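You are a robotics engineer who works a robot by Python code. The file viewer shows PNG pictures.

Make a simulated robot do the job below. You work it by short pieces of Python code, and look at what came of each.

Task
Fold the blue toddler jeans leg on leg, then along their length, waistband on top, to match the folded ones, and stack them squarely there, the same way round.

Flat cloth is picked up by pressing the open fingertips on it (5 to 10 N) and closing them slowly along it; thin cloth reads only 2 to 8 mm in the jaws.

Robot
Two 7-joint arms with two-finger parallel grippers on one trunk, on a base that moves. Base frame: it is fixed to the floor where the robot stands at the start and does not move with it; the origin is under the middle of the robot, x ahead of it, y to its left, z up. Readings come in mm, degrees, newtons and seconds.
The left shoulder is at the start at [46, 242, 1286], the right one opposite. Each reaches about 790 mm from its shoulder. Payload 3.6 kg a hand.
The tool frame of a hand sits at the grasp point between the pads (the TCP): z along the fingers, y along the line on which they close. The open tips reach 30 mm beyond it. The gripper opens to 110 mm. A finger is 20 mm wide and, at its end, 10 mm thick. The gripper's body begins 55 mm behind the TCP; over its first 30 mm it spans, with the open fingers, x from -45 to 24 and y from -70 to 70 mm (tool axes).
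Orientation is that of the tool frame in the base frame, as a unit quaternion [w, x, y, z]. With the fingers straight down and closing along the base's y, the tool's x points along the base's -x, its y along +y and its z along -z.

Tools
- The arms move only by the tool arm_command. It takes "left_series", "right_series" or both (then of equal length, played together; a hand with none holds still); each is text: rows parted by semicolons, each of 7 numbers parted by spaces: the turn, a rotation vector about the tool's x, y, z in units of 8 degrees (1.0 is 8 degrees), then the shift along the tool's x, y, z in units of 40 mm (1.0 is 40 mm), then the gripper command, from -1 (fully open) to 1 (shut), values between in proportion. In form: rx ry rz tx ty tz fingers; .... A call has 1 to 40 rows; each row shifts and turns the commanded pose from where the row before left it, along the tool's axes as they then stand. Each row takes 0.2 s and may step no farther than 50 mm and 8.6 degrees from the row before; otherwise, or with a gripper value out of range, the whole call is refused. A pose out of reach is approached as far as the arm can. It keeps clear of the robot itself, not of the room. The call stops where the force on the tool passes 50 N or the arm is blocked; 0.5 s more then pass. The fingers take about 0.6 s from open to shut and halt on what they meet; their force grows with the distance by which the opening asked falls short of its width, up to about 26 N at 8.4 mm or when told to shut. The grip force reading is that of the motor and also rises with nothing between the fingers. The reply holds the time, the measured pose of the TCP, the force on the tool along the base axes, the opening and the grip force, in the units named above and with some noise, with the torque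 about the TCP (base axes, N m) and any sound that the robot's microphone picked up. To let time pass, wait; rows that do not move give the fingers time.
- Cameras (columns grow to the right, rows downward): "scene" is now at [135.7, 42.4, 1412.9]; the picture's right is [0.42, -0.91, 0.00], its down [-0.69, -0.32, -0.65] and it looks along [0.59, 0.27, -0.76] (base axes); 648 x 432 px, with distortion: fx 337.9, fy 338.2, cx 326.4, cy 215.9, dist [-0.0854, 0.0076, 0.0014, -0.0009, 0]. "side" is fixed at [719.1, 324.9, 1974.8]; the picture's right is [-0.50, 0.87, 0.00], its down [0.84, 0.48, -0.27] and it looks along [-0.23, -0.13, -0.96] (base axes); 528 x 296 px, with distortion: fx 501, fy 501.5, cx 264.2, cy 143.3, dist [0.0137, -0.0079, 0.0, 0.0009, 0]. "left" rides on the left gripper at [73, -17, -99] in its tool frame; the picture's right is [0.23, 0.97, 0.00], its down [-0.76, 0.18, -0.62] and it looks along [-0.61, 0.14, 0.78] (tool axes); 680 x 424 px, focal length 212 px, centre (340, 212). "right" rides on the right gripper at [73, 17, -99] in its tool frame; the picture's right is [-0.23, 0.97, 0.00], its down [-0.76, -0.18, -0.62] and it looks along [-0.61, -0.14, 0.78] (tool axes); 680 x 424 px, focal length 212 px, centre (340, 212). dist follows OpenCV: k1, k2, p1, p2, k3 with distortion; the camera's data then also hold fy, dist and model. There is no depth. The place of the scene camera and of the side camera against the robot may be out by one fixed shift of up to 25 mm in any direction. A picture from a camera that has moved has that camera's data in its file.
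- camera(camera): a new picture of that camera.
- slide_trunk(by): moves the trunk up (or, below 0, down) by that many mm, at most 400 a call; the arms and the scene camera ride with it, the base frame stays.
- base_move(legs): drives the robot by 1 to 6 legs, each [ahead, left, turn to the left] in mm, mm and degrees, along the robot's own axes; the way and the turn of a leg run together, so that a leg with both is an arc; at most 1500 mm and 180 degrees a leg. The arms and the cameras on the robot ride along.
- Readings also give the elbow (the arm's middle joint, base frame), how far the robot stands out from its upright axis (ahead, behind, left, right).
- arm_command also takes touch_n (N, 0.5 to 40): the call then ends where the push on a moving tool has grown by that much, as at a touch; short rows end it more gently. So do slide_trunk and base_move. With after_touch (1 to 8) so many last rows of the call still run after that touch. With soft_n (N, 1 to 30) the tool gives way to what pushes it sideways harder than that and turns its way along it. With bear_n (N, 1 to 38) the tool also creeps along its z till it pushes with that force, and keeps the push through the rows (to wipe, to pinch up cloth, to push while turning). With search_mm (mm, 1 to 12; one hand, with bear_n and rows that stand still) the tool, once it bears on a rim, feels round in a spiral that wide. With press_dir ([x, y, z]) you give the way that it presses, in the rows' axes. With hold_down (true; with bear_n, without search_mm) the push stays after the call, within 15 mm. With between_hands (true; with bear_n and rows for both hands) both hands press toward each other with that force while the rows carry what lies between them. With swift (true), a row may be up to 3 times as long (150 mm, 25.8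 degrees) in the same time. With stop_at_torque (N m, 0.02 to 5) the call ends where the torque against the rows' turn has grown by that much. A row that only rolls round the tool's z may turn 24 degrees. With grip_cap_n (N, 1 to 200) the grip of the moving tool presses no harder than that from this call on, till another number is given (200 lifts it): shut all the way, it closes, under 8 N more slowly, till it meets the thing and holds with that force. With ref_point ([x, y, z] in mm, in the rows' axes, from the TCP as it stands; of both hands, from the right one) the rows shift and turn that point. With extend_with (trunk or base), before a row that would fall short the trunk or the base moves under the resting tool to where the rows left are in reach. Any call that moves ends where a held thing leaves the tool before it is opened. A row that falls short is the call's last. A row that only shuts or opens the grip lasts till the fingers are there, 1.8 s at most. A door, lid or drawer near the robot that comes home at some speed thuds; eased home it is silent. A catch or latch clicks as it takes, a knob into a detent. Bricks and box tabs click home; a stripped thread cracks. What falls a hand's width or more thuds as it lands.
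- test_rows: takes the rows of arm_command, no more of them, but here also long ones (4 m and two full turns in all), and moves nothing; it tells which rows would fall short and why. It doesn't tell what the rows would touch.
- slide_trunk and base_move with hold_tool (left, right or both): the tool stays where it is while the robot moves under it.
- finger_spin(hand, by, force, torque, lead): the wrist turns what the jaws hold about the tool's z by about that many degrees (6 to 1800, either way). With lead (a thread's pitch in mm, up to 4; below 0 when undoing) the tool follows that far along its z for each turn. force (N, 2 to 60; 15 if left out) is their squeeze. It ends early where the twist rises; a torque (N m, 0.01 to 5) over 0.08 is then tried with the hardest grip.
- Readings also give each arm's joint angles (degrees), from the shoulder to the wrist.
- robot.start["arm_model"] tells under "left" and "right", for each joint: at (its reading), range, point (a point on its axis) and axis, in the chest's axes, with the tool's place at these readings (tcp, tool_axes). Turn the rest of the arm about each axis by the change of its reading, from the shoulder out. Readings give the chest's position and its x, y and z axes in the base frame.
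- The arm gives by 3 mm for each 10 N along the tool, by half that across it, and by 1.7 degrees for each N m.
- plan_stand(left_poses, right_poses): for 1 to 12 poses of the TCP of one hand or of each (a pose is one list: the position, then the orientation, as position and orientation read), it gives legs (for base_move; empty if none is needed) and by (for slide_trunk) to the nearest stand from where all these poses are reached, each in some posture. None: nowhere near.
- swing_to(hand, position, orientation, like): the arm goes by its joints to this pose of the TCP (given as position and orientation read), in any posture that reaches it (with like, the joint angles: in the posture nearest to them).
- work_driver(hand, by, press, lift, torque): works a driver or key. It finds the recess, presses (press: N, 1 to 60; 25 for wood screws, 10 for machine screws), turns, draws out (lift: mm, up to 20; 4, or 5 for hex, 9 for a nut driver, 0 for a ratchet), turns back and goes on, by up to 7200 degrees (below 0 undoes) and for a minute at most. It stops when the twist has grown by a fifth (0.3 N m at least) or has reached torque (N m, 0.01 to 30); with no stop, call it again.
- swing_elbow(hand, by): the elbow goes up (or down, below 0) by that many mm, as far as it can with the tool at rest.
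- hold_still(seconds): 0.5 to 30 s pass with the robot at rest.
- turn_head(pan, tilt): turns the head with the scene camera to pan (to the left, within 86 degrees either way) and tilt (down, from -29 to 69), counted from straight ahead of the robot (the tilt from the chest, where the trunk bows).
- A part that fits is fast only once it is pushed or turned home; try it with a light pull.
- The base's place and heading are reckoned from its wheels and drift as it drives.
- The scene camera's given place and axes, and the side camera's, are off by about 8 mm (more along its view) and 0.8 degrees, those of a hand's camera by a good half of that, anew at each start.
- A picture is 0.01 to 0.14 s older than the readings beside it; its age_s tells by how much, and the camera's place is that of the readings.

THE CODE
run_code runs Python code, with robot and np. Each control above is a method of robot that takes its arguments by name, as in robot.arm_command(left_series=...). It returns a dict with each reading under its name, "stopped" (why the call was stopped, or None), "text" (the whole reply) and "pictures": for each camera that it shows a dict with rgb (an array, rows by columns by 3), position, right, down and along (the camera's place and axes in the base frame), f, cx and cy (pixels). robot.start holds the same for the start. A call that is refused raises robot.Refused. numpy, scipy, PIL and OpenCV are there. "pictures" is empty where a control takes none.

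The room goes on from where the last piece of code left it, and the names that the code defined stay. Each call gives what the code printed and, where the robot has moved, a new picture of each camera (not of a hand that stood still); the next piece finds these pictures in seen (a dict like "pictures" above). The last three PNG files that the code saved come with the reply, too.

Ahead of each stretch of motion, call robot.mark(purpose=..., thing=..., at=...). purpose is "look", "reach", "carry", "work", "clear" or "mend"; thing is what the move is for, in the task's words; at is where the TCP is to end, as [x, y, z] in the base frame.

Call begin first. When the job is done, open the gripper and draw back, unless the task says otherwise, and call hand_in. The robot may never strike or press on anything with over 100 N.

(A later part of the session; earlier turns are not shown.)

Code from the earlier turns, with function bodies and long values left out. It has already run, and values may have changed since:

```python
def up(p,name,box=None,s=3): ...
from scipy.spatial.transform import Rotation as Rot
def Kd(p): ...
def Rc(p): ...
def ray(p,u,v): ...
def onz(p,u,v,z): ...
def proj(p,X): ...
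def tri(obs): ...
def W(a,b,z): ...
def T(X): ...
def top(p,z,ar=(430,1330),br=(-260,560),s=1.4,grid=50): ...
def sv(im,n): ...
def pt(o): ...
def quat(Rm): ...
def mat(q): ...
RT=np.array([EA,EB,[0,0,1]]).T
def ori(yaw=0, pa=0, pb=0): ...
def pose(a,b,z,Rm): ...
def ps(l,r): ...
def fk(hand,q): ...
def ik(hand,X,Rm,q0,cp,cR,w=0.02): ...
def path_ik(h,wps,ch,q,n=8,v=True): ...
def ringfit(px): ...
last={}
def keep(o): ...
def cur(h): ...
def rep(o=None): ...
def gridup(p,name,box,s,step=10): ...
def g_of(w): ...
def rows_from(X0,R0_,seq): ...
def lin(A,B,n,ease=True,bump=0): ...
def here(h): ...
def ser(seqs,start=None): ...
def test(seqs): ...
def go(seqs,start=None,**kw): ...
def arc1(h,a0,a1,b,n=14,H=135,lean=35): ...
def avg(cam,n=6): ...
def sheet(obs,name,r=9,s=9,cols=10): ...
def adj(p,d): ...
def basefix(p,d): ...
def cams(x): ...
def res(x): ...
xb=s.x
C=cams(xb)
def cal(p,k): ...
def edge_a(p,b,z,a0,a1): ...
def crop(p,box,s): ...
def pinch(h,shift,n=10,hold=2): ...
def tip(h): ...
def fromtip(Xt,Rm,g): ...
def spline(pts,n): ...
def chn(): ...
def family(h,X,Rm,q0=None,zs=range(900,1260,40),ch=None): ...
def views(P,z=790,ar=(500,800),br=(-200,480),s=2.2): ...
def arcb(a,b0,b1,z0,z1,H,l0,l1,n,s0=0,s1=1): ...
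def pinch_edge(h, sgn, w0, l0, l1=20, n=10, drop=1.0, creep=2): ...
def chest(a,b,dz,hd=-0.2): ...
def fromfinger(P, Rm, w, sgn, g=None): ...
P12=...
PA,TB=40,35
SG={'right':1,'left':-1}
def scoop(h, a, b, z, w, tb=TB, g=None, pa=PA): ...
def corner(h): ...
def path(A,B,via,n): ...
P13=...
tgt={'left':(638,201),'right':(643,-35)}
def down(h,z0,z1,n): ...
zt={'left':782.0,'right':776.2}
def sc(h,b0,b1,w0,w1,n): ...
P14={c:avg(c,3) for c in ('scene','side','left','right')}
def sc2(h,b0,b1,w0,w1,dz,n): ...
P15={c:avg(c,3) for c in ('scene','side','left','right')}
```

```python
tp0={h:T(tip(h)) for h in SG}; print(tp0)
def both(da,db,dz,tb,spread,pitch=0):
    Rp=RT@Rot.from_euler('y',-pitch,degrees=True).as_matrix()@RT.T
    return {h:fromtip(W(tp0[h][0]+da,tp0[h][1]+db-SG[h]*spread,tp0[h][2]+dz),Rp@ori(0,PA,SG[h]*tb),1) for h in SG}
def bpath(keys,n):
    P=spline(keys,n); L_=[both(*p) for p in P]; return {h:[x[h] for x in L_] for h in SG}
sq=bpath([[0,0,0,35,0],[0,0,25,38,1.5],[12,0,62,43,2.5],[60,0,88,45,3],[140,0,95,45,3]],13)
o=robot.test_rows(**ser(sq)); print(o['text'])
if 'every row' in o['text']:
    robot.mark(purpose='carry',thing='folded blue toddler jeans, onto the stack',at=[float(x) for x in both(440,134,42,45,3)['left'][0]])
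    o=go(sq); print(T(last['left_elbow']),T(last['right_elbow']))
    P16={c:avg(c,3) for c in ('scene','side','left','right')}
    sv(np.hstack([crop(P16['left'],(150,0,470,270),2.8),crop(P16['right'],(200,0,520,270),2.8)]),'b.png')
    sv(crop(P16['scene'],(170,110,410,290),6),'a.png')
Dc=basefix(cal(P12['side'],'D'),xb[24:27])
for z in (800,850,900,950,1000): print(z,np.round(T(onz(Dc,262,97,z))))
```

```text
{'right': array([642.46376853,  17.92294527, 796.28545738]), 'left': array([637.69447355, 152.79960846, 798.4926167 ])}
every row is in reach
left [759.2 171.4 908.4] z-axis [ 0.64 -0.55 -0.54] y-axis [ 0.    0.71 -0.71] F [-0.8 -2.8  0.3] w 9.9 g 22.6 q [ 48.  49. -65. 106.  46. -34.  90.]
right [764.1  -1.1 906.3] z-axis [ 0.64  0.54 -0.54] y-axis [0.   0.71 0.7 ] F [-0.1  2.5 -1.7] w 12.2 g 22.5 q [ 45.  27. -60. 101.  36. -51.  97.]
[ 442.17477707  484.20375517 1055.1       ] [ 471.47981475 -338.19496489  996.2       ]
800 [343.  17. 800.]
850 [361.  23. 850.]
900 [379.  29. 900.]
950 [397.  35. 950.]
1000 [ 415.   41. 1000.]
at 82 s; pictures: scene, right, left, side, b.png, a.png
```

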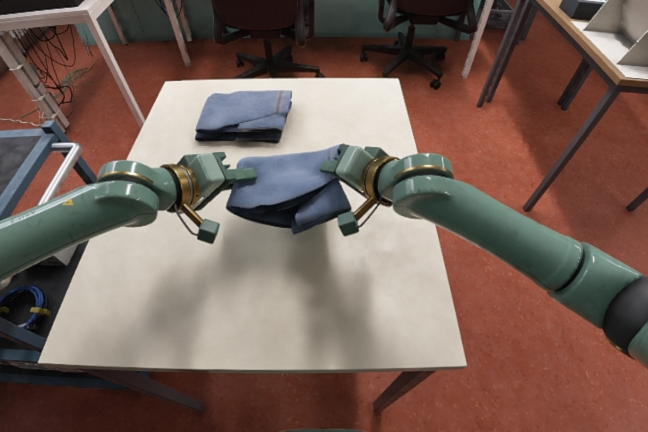

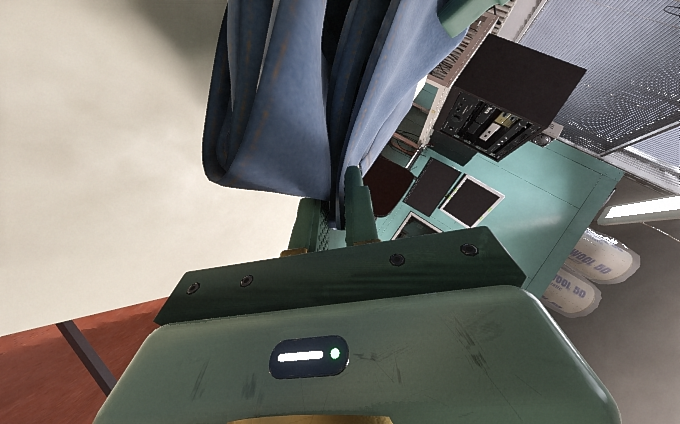

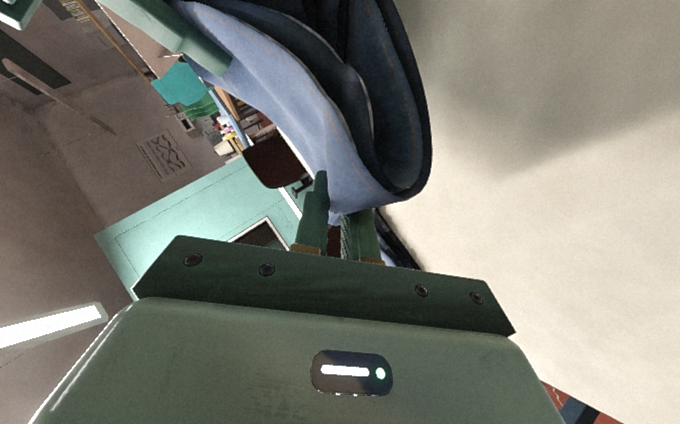

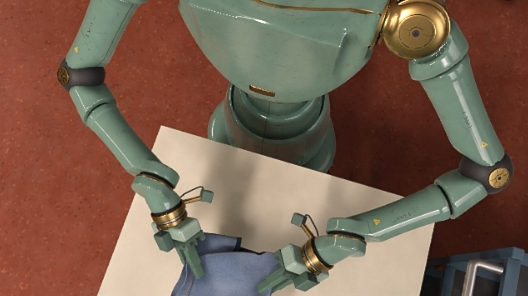

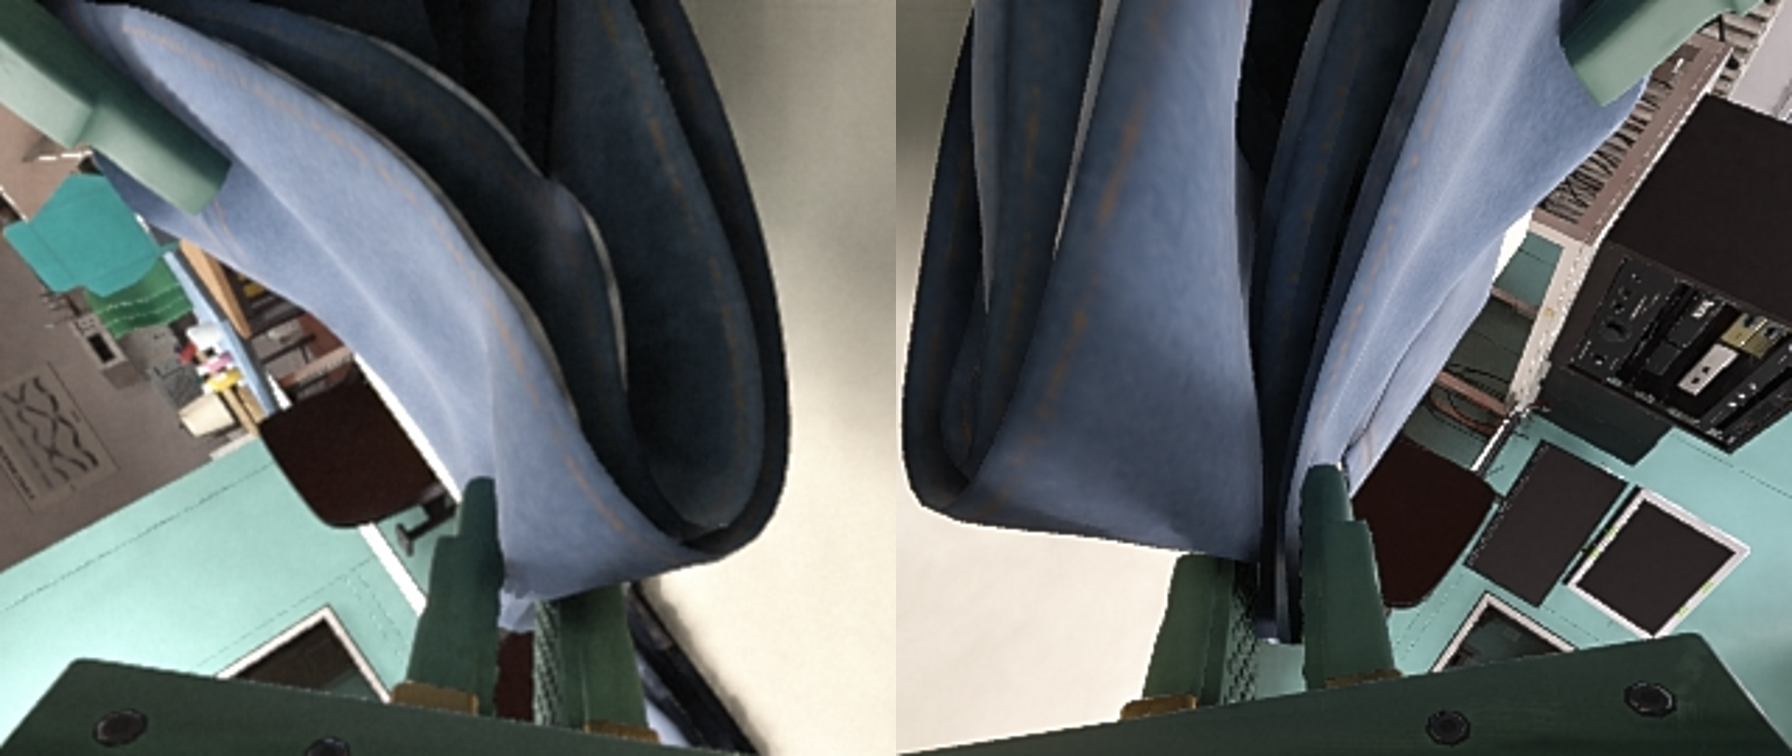

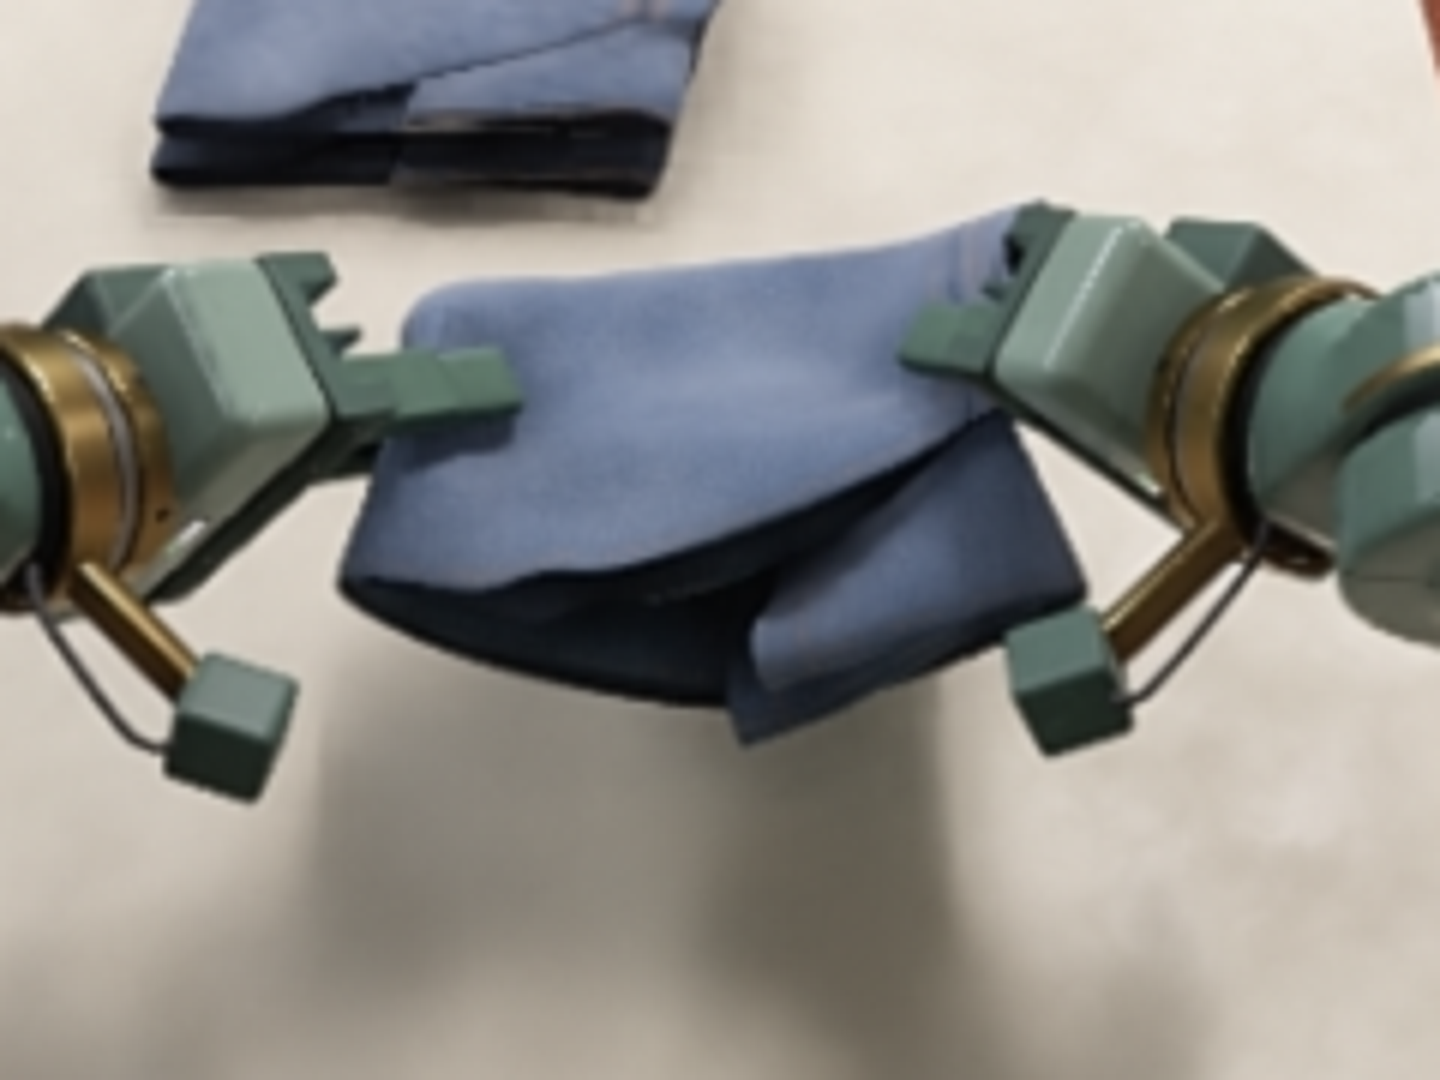

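```python
Sc=cal(P16['scene'],'S'); Dc=basefix(cal(P16['side'],'D'),xb[24:27])
print('hem corner'); pt([(Sc,293.7,233.7),(Dc,241,236.5)])
o=keep(robot.slide_trunk(by=-70,hold_tool='both')); rep(o); print(T(chn()[0]),last['chest axes'],T(last['left_elbow']),T(last['right_elbow']))
bx=np.array(last['robot x, y, heading']); bt=T([bx[0],bx[1],0]); print(bt)
if not o['stopped']:
    o=keep(robot.base_move(legs=[[float(310-bt[0]),float(205-bt[1]),0]])); rep(o)
    bx=np.array(last['robot x, y, heading']); print(T([bx[0],bx[1],0]),bx[2],T(last['left_elbow']),T(last['right_elbow']))
```

```text
hem corner
[685.  74. 838.] [array([-0.2,  0. ]), array([-0.1, -0. ])]
left [758.7 171.1 909.1] z-axis [ 0.64 -0.54 -0.54] y-axis [ 0.    0.71 -0.71] F [-0.8 -2.9  0. ] w 9.9 g 23.2 q [ 56.  55. -62. 119.  52. -46.  98.]
right [763.9  -1.1 906.5] z-axis [ 0.65  0.54 -0.54] y-axis [0.   0.71 0.7 ] F [ 0.4  2.1 -0.9] w 12.2 g 22.5 q [ 52.  29. -58. 114.  44. -66. 105.]
[ 287.79990127   24.61111193 1147.9       ] [[0.9597, 0.2115, -0.1849], [-0.2152, 0.9766, -0.0001], [0.1805, 0.0398, 0.9828]] [ 461.19245553  504.64752943 1012.        ] [ 504.78614278 -349.63605371  941.1       ]
[221.03001128  25.70280363   0.        ]
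left [847.1 349.5 907.7] z-axis [ 0.64 -0.55 -0.54] y-axis [ 0.01  0.71 -0.71] F [-0.7 -2.2 -0.1] w 9.9 g 22.8 q [ 56.  54. -62. 119.  52. -45.  98.]
right [851.5 177.3 905.4] z-axis [ 0.65  0.53 -0.54] y-axis [0.   0.71 0.7 ] F [ 0.4  1.9 -1.1] w 12.2 g 22.8 q [ 52.  29. -58. 114.  44. -66. 105.]
[308.17652819 204.70329132   0.        ] 12.3 [ 550.57439218  684.48042242 1012.        ] [ 590.14386081 -169.92831884  939.9       ]
at 86 s; pictures: scene, right, left, side
```

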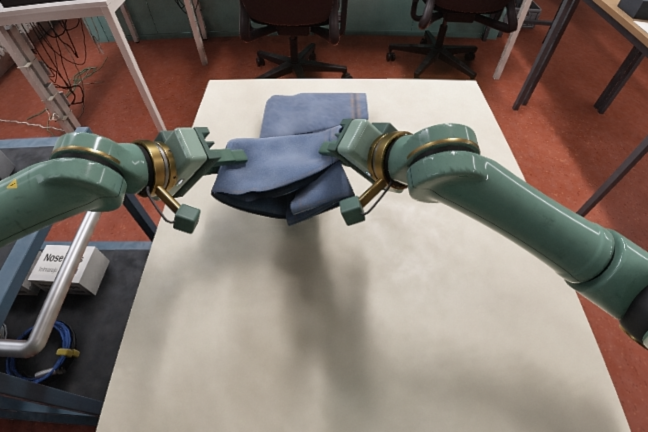

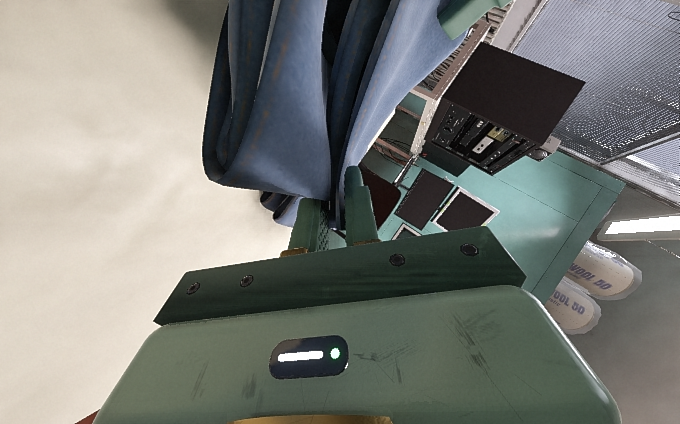

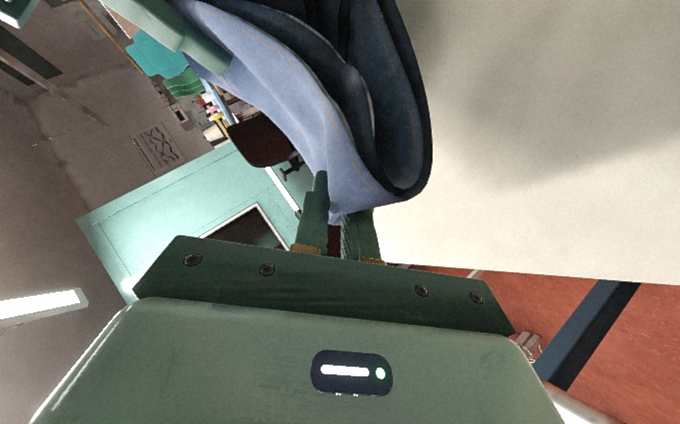

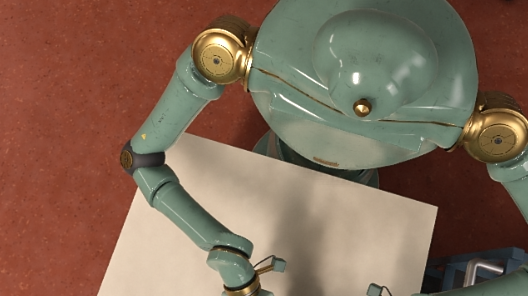

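```python
P17={c:avg(c,4) for c in ('scene',)}
Sc=cal(P17['scene'],'S')
sv(np.hstack([top(C['S2'],808,(950,1250),(60,400),2.6),top(Sc,808,(950,1250),(60,400),2.6)]),'a.png')
sv(np.hstack([top(cal(P13['scene'],'S'),808,(950,1250),(60,400),2.6),top(cal(P13['scene'],'S'),800,(510,810),(-74,266),2.6)]),'b.png')
print('FL',T(onz(Sc,208.7,79.3,769)),'FR',T(onz(Sc,478,80.3,769)))
for nm,p in (('S2',C['S2']),('S13',cal(P13['scene'],'S')),('now',Sc)):
    print(nm,[edge_a(p,b,808,1050,1200)[1] for b in (120,160,200,240,300)])
print(T(tip('left')),T(tip('right')))
```

```text
FL [1279.78860884  498.44955996  769.        ] FR [1278.38321944 -210.96572813  769.        ]
S2 [np.float64(1153.5), np.float64(1155.0), np.float64(1154.5), np.float64(1155.5), np.float64(1147.5)]
S13 [np.float64(1155.5), np.float64(1158.0), np.float64(1155.0), np.float64(1157.5), np.float64(1148.0)]
now [np.float64(1150.0), np.float64(1155.0), np.float64(1154.0), np.float64(1155.0), np.float64(1147.0)]
[866.28395196 333.12113993 891.42368747] [870.90263371 193.3464439  889.07885531]
at 86 s; pictures: a.png, b.png
```

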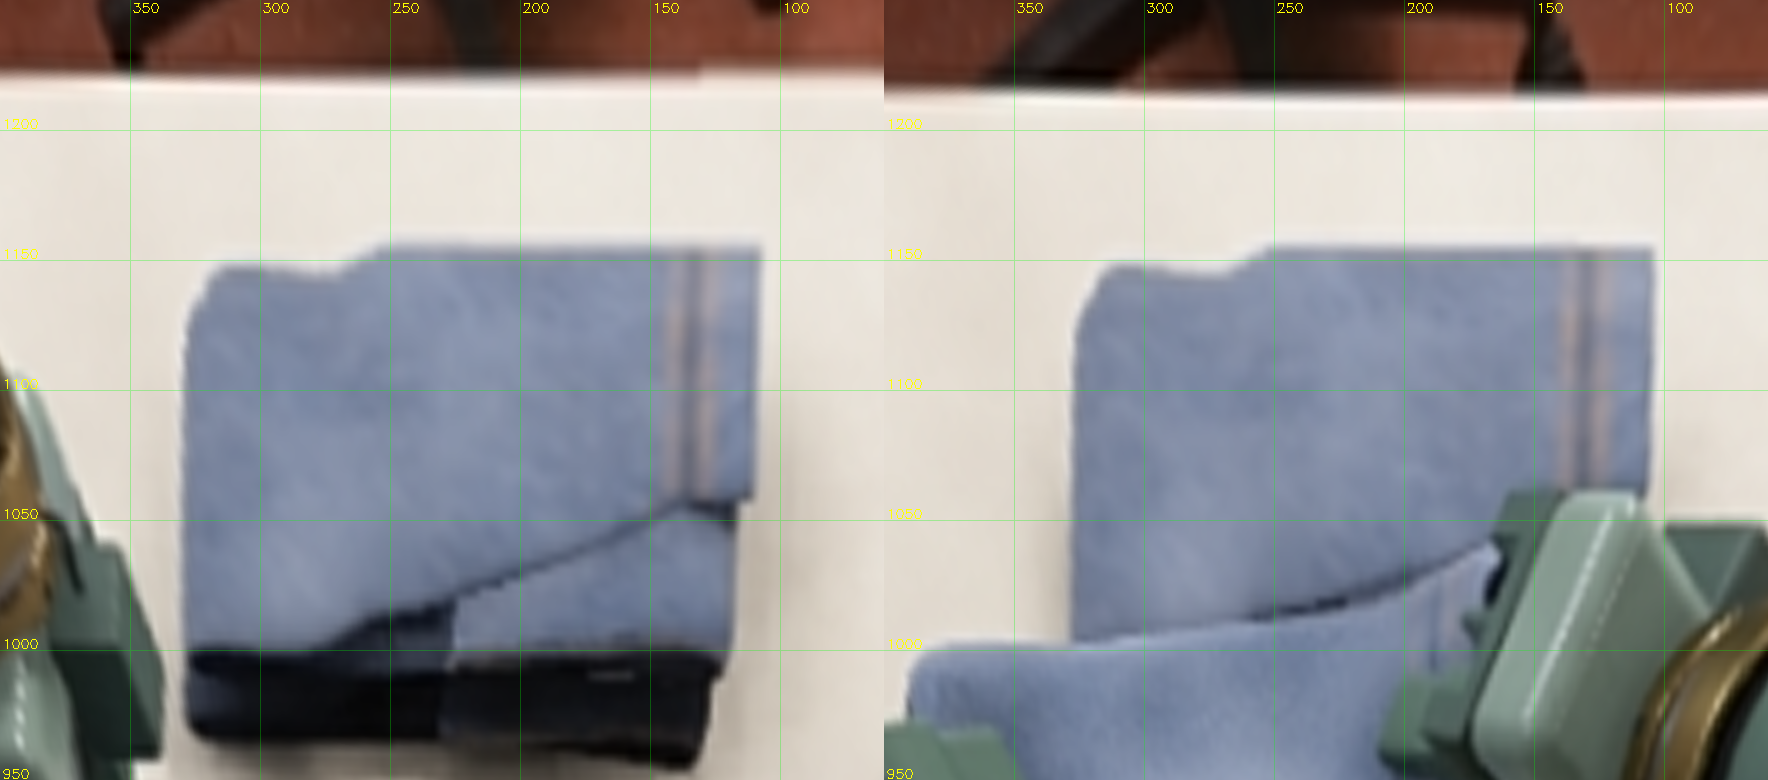

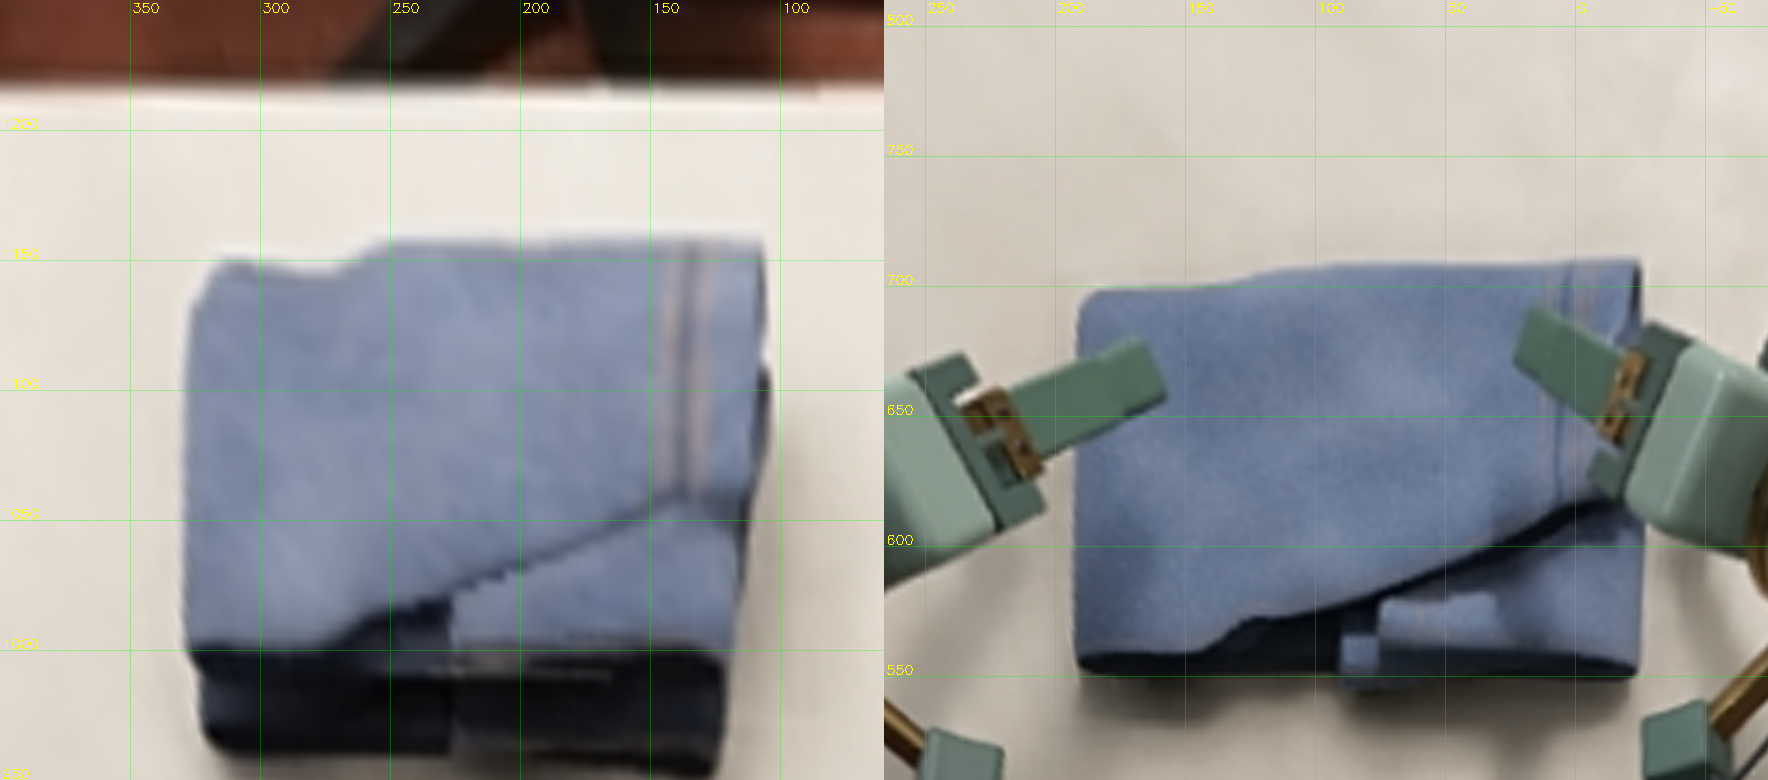

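```python
sq=bpath([[228.5,178,93,45,3,0],[320,150,98,45,2.5,0],[400,134,94,45,2,1],[428,132,78,45,2,2],[436,132,60,45,2,2]],16)
fin=bpath([[436,132,60,45,2,2],[440.5,132,40,45,2,2]],3)
o=robot.test_rows(**ser({h:sq[h]+fin[h] for h in SG})); print(o['text'])
if 'every row' in o['text']:
    o=go(sq); print(T(last['left_elbow']),T(last['right_elbow']),T(tip('left')),T(tip('right')),T(chn()[0]))
    P18={c:avg(c,3) for c in ('scene','left','right')}
    sv(np.hstack([crop(P18['left'],(200,0,520,290),2.8),crop(P18['right'],(140,0,460,290),2.8)]),'b.png')
    sv(crop(P18['scene'],(220,60,420,190),8),'a.png')
```

```text
every row is in reach
left [1053.   302.2  875.9] z-axis [ 0.66 -0.54 -0.52] y-axis [ 0.03  0.71 -0.71] F [-1.2 -0.6  1.8] w 9.9 g 22.6 q [ 72.  21. -66.  55.  86. -32.  44.]
right [1057.5  131.2  872.7] z-axis [ 0.66  0.54 -0.52] y-axis [-0.02  0.71  0.71] F [-0.3 -0.4  0.1] w 12.2 g 21.5 q [ 70.  13. -57.  49.  80. -36.  42.]
[ 667.35984431  528.03679625 1012.8       ] [ 666.51078638  -85.45280358 1000.9       ] [1072.84150849  285.87672511  860.41816401] [1077.39943221  147.37203544  857.17479516] [ 374.69727179  203.87222594 1148.3       ]
at 89 s; pictures: scene, right, left, side, b.png, a.png
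```

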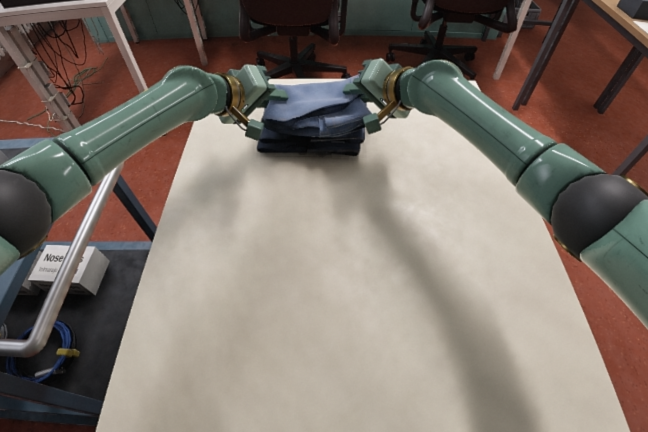

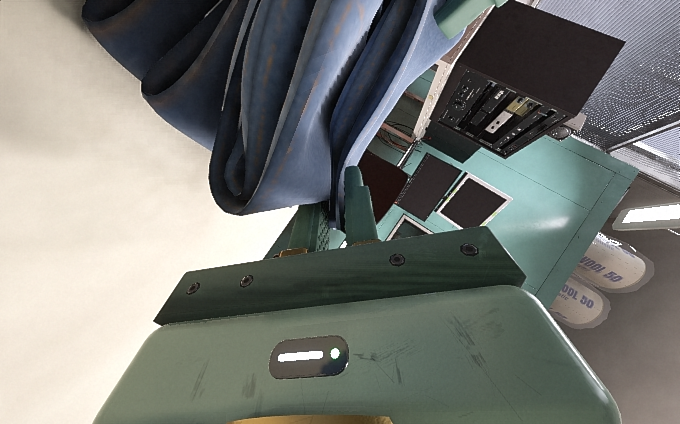

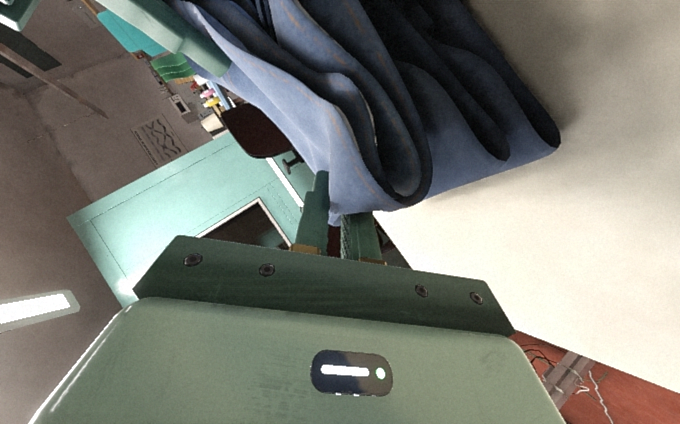

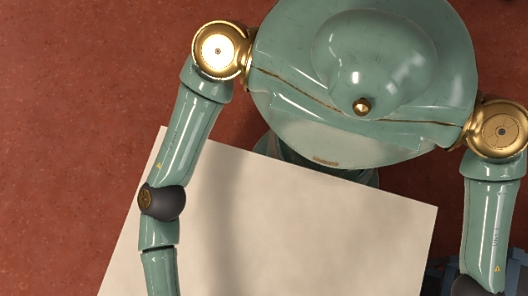

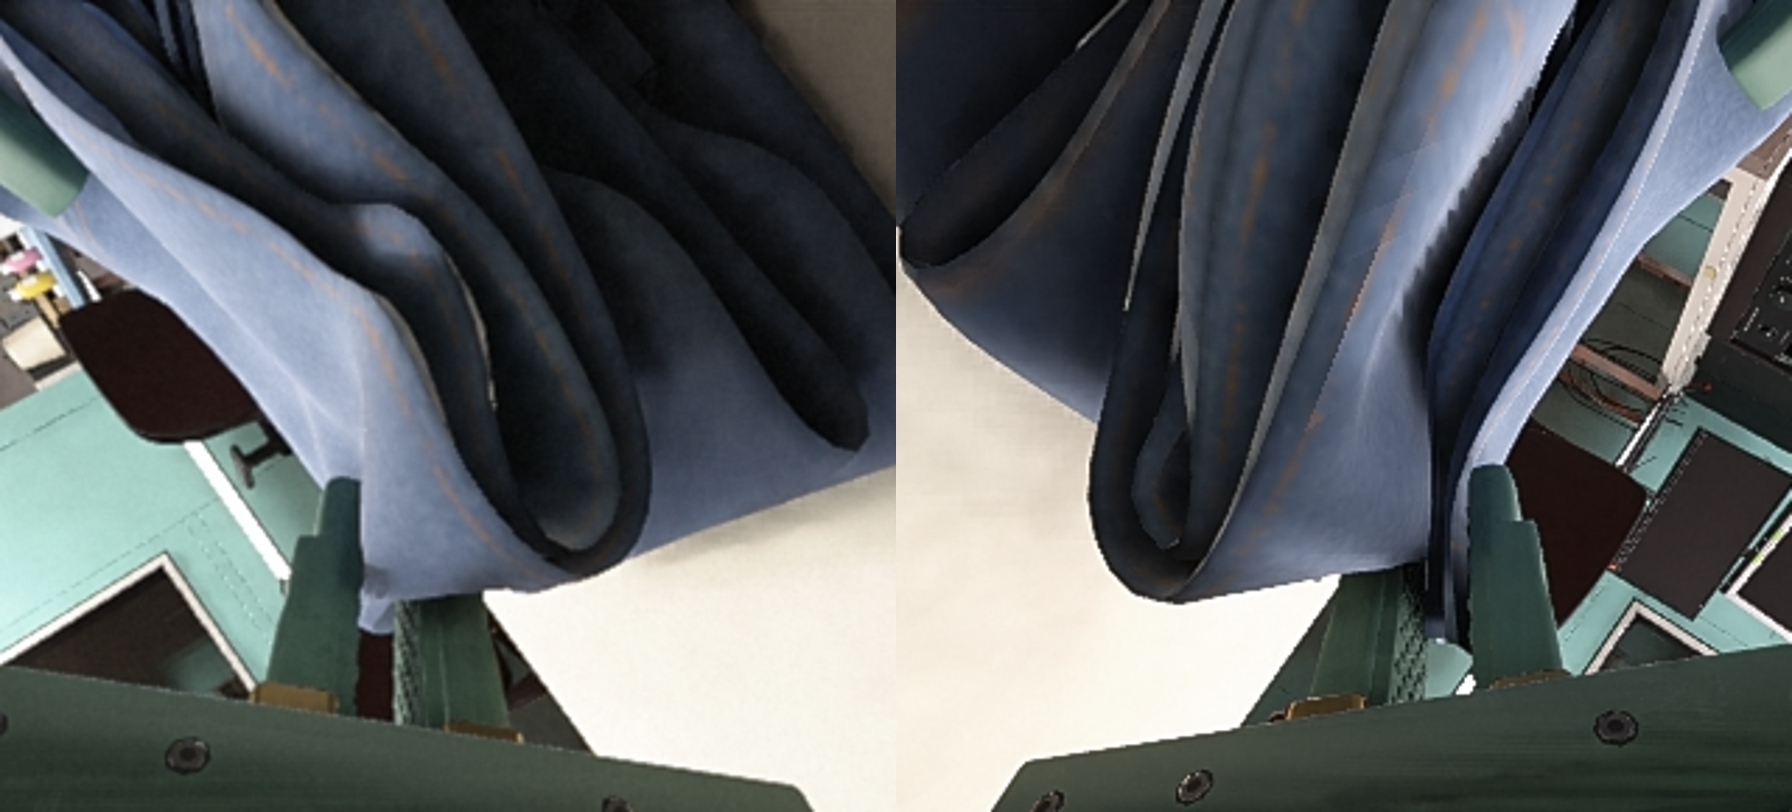

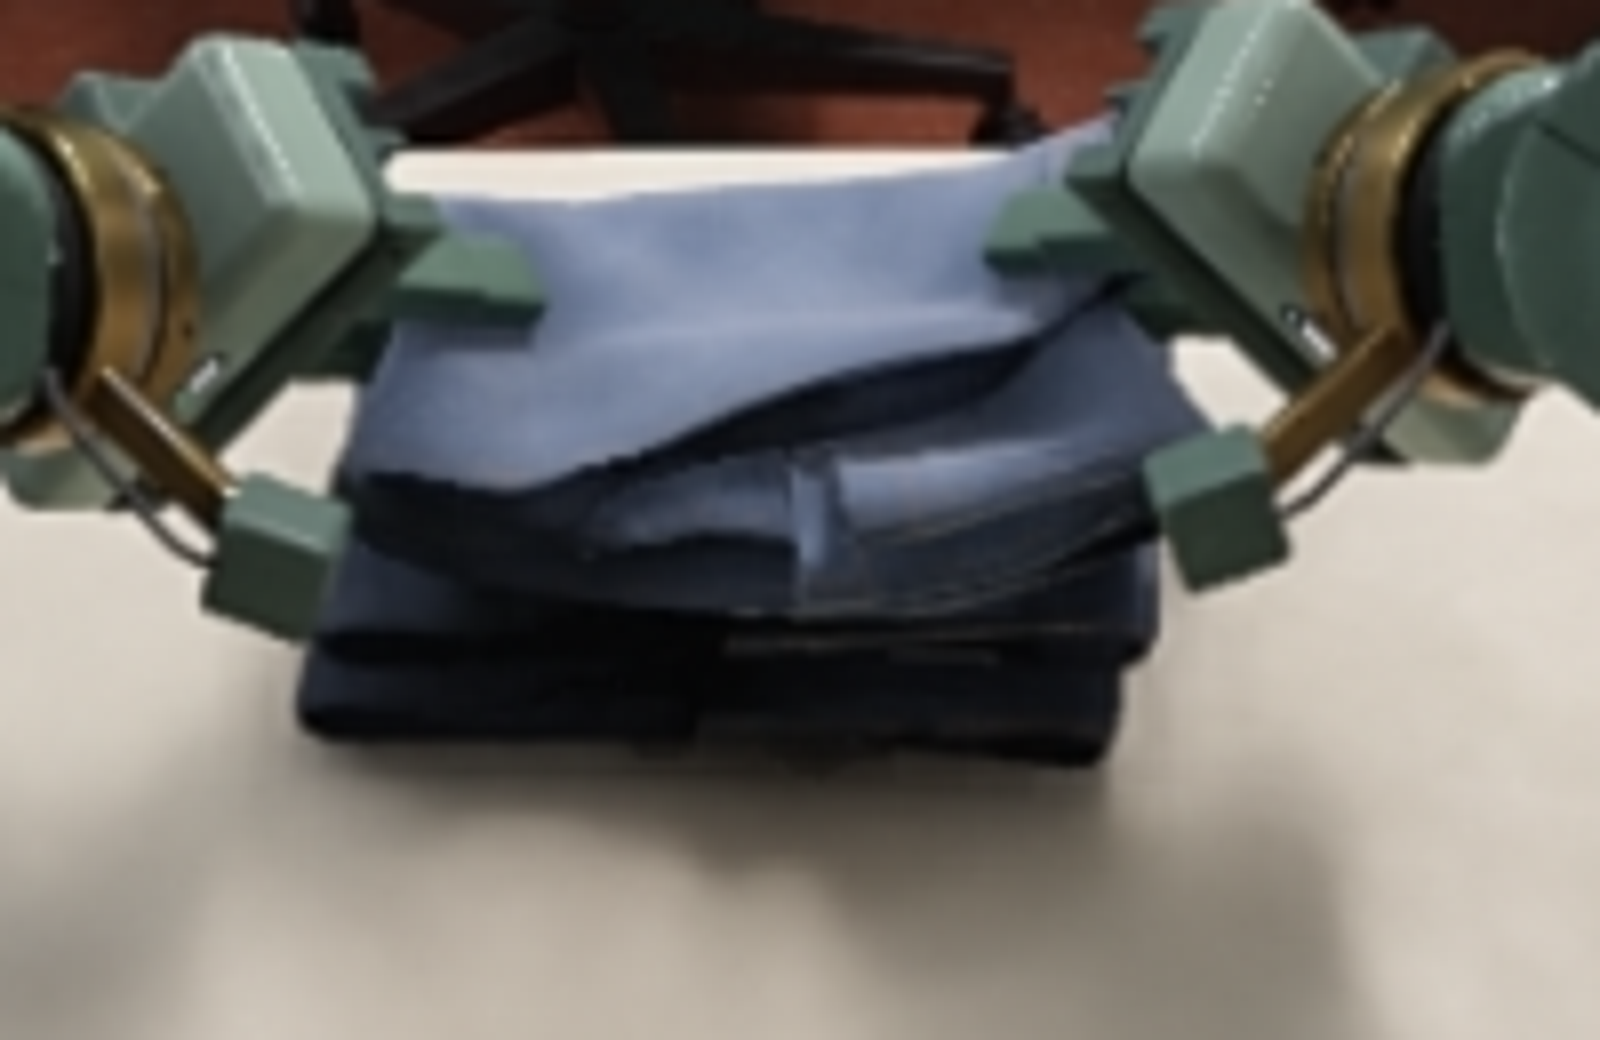

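```python
Sc=cal(P18['scene'],'S');Lc=cal(P18['left'],'L');Rcam=cal(P18['right'],'R')
for nm,o_ in [('top pair left',[(Sc,259.5,140.3),(Lc,507,159)]),('low pair left',[(Sc,257.4,149),(Lc,559,146)]),('bundle left',[(Sc,262.5,121),(Lc,420,198)]),
              ('top pair right',[(Sc,363.3,140.3),(Rcam,143,93)]),('low pair right',[(Sc,358.3,153.2),(Rcam,84,18)]),('bundle right',[(Sc,371,117),(Rcam,220,208)])]:
    print(nm,end=' '); pt(o_)
# the same corners of the bundle while it was clamped on the table
S15=cal(P15['scene'],'S');D15=basefix(cal(P15['side'],'D'),xb[24:27])
print('on table: left',end=' '); pt([(S15,222,305),(cal(P15['left'],'L'),423,203)])
print('on table: right',end=' '); pt([(S15,349,307),(cal(P15['right'],'R'),215,180)])
```

```text
top pair left [1043.  337.  766.] [array([ 0.1, -0. ]), array([0.4, 0.3])]
low pair left [1018.  341.  763.] [array([-0.7, -0. ]), array([-1.7, -2.3])]
bundle left [985. 314. 865.] [array([-1.6, -0.8]), array([ -1. , -11.4])]
top pair right [987. 121. 813.] [array([-0.2, -0. ]), array([-0.9,  0.6])]
low pair right [979. 130. 787.] [array([-0.3, -0.1]), array([-1.8,  0.7])]
bundle right [971. 114. 879.] [array([0.1, 1.4]), array([12.7,  5.6])]
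on table: left [569. 188. 802.] [array([ 0.3, -0. ]), array([0.8, 1.1])]
on table: right [570. -21. 789.] [array([0.4, 0.2]), array([ 2.1, -0.9])]
at 89 s; pictures: none, as the robot has not moved
```

```python
for z in (795,805): print(z,np.round(T(onz(Lc,507,159,z))),np.round(T(onz(Sc,259.5,140.3,z))),np.round(T(onz(Rcam,143,93,z))),np.round(T(onz(Sc,363.3,140.3,z))))
fin=bpath([[436,132,60,45,2,2],[440,132,48,45,2,1.5],[441,132,38,45,2,1]],7)
o=go(fin,touch_n=3); print(T(tip('left')),T(tip('right')))
P19={c:avg(c,3) for c in ('scene','left','right')}
sv(np.hstack([crop(P19['left'],(260,0,580,290),2.8),crop(P19['right'],(60,0,380,290),2.8)]),'b.png')
sv(crop(P19['scene'],(220,60,420,190),8),'a.png')
```

```text
795 [1018.  331.  795.] [1010.  329.  795.] [998. 121. 795.] [1008.  118.  795.]
805 [1010.  329.  805.] [998. 327. 805.] [992. 121. 805.] [996. 120. 805.]
STOPPED stopped in row 4 (left hand): the force on the tool changed by as much as was asked; the commanded pose now lies on the row's line, as far along as the tool got
left [1056.2  303.2  867.7] z-axis [ 0.65 -0.55 -0.52] y-axis [ 0.03  0.7  -0.71] F [-1.5 -1.4  3.6] w 9.9 g 22.6 q [ 72.  19. -65.  51.  90. -32.  39.]
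right [1061.3  130.9  865.7] z-axis [ 0.66  0.54 -0.53] y-axis [-0.02  0.71  0.71] F [-0.4 -0.   0.4] w 12.2 g 22.2 q [ 70.  11. -56.  45.  83. -36.  38.]
[1075.80845367  286.69642792  852.13888039] [1080.9808975   147.2080416   849.93102954]
at 91 s; pictures: scene, right, left, side, b.png, a.png
```

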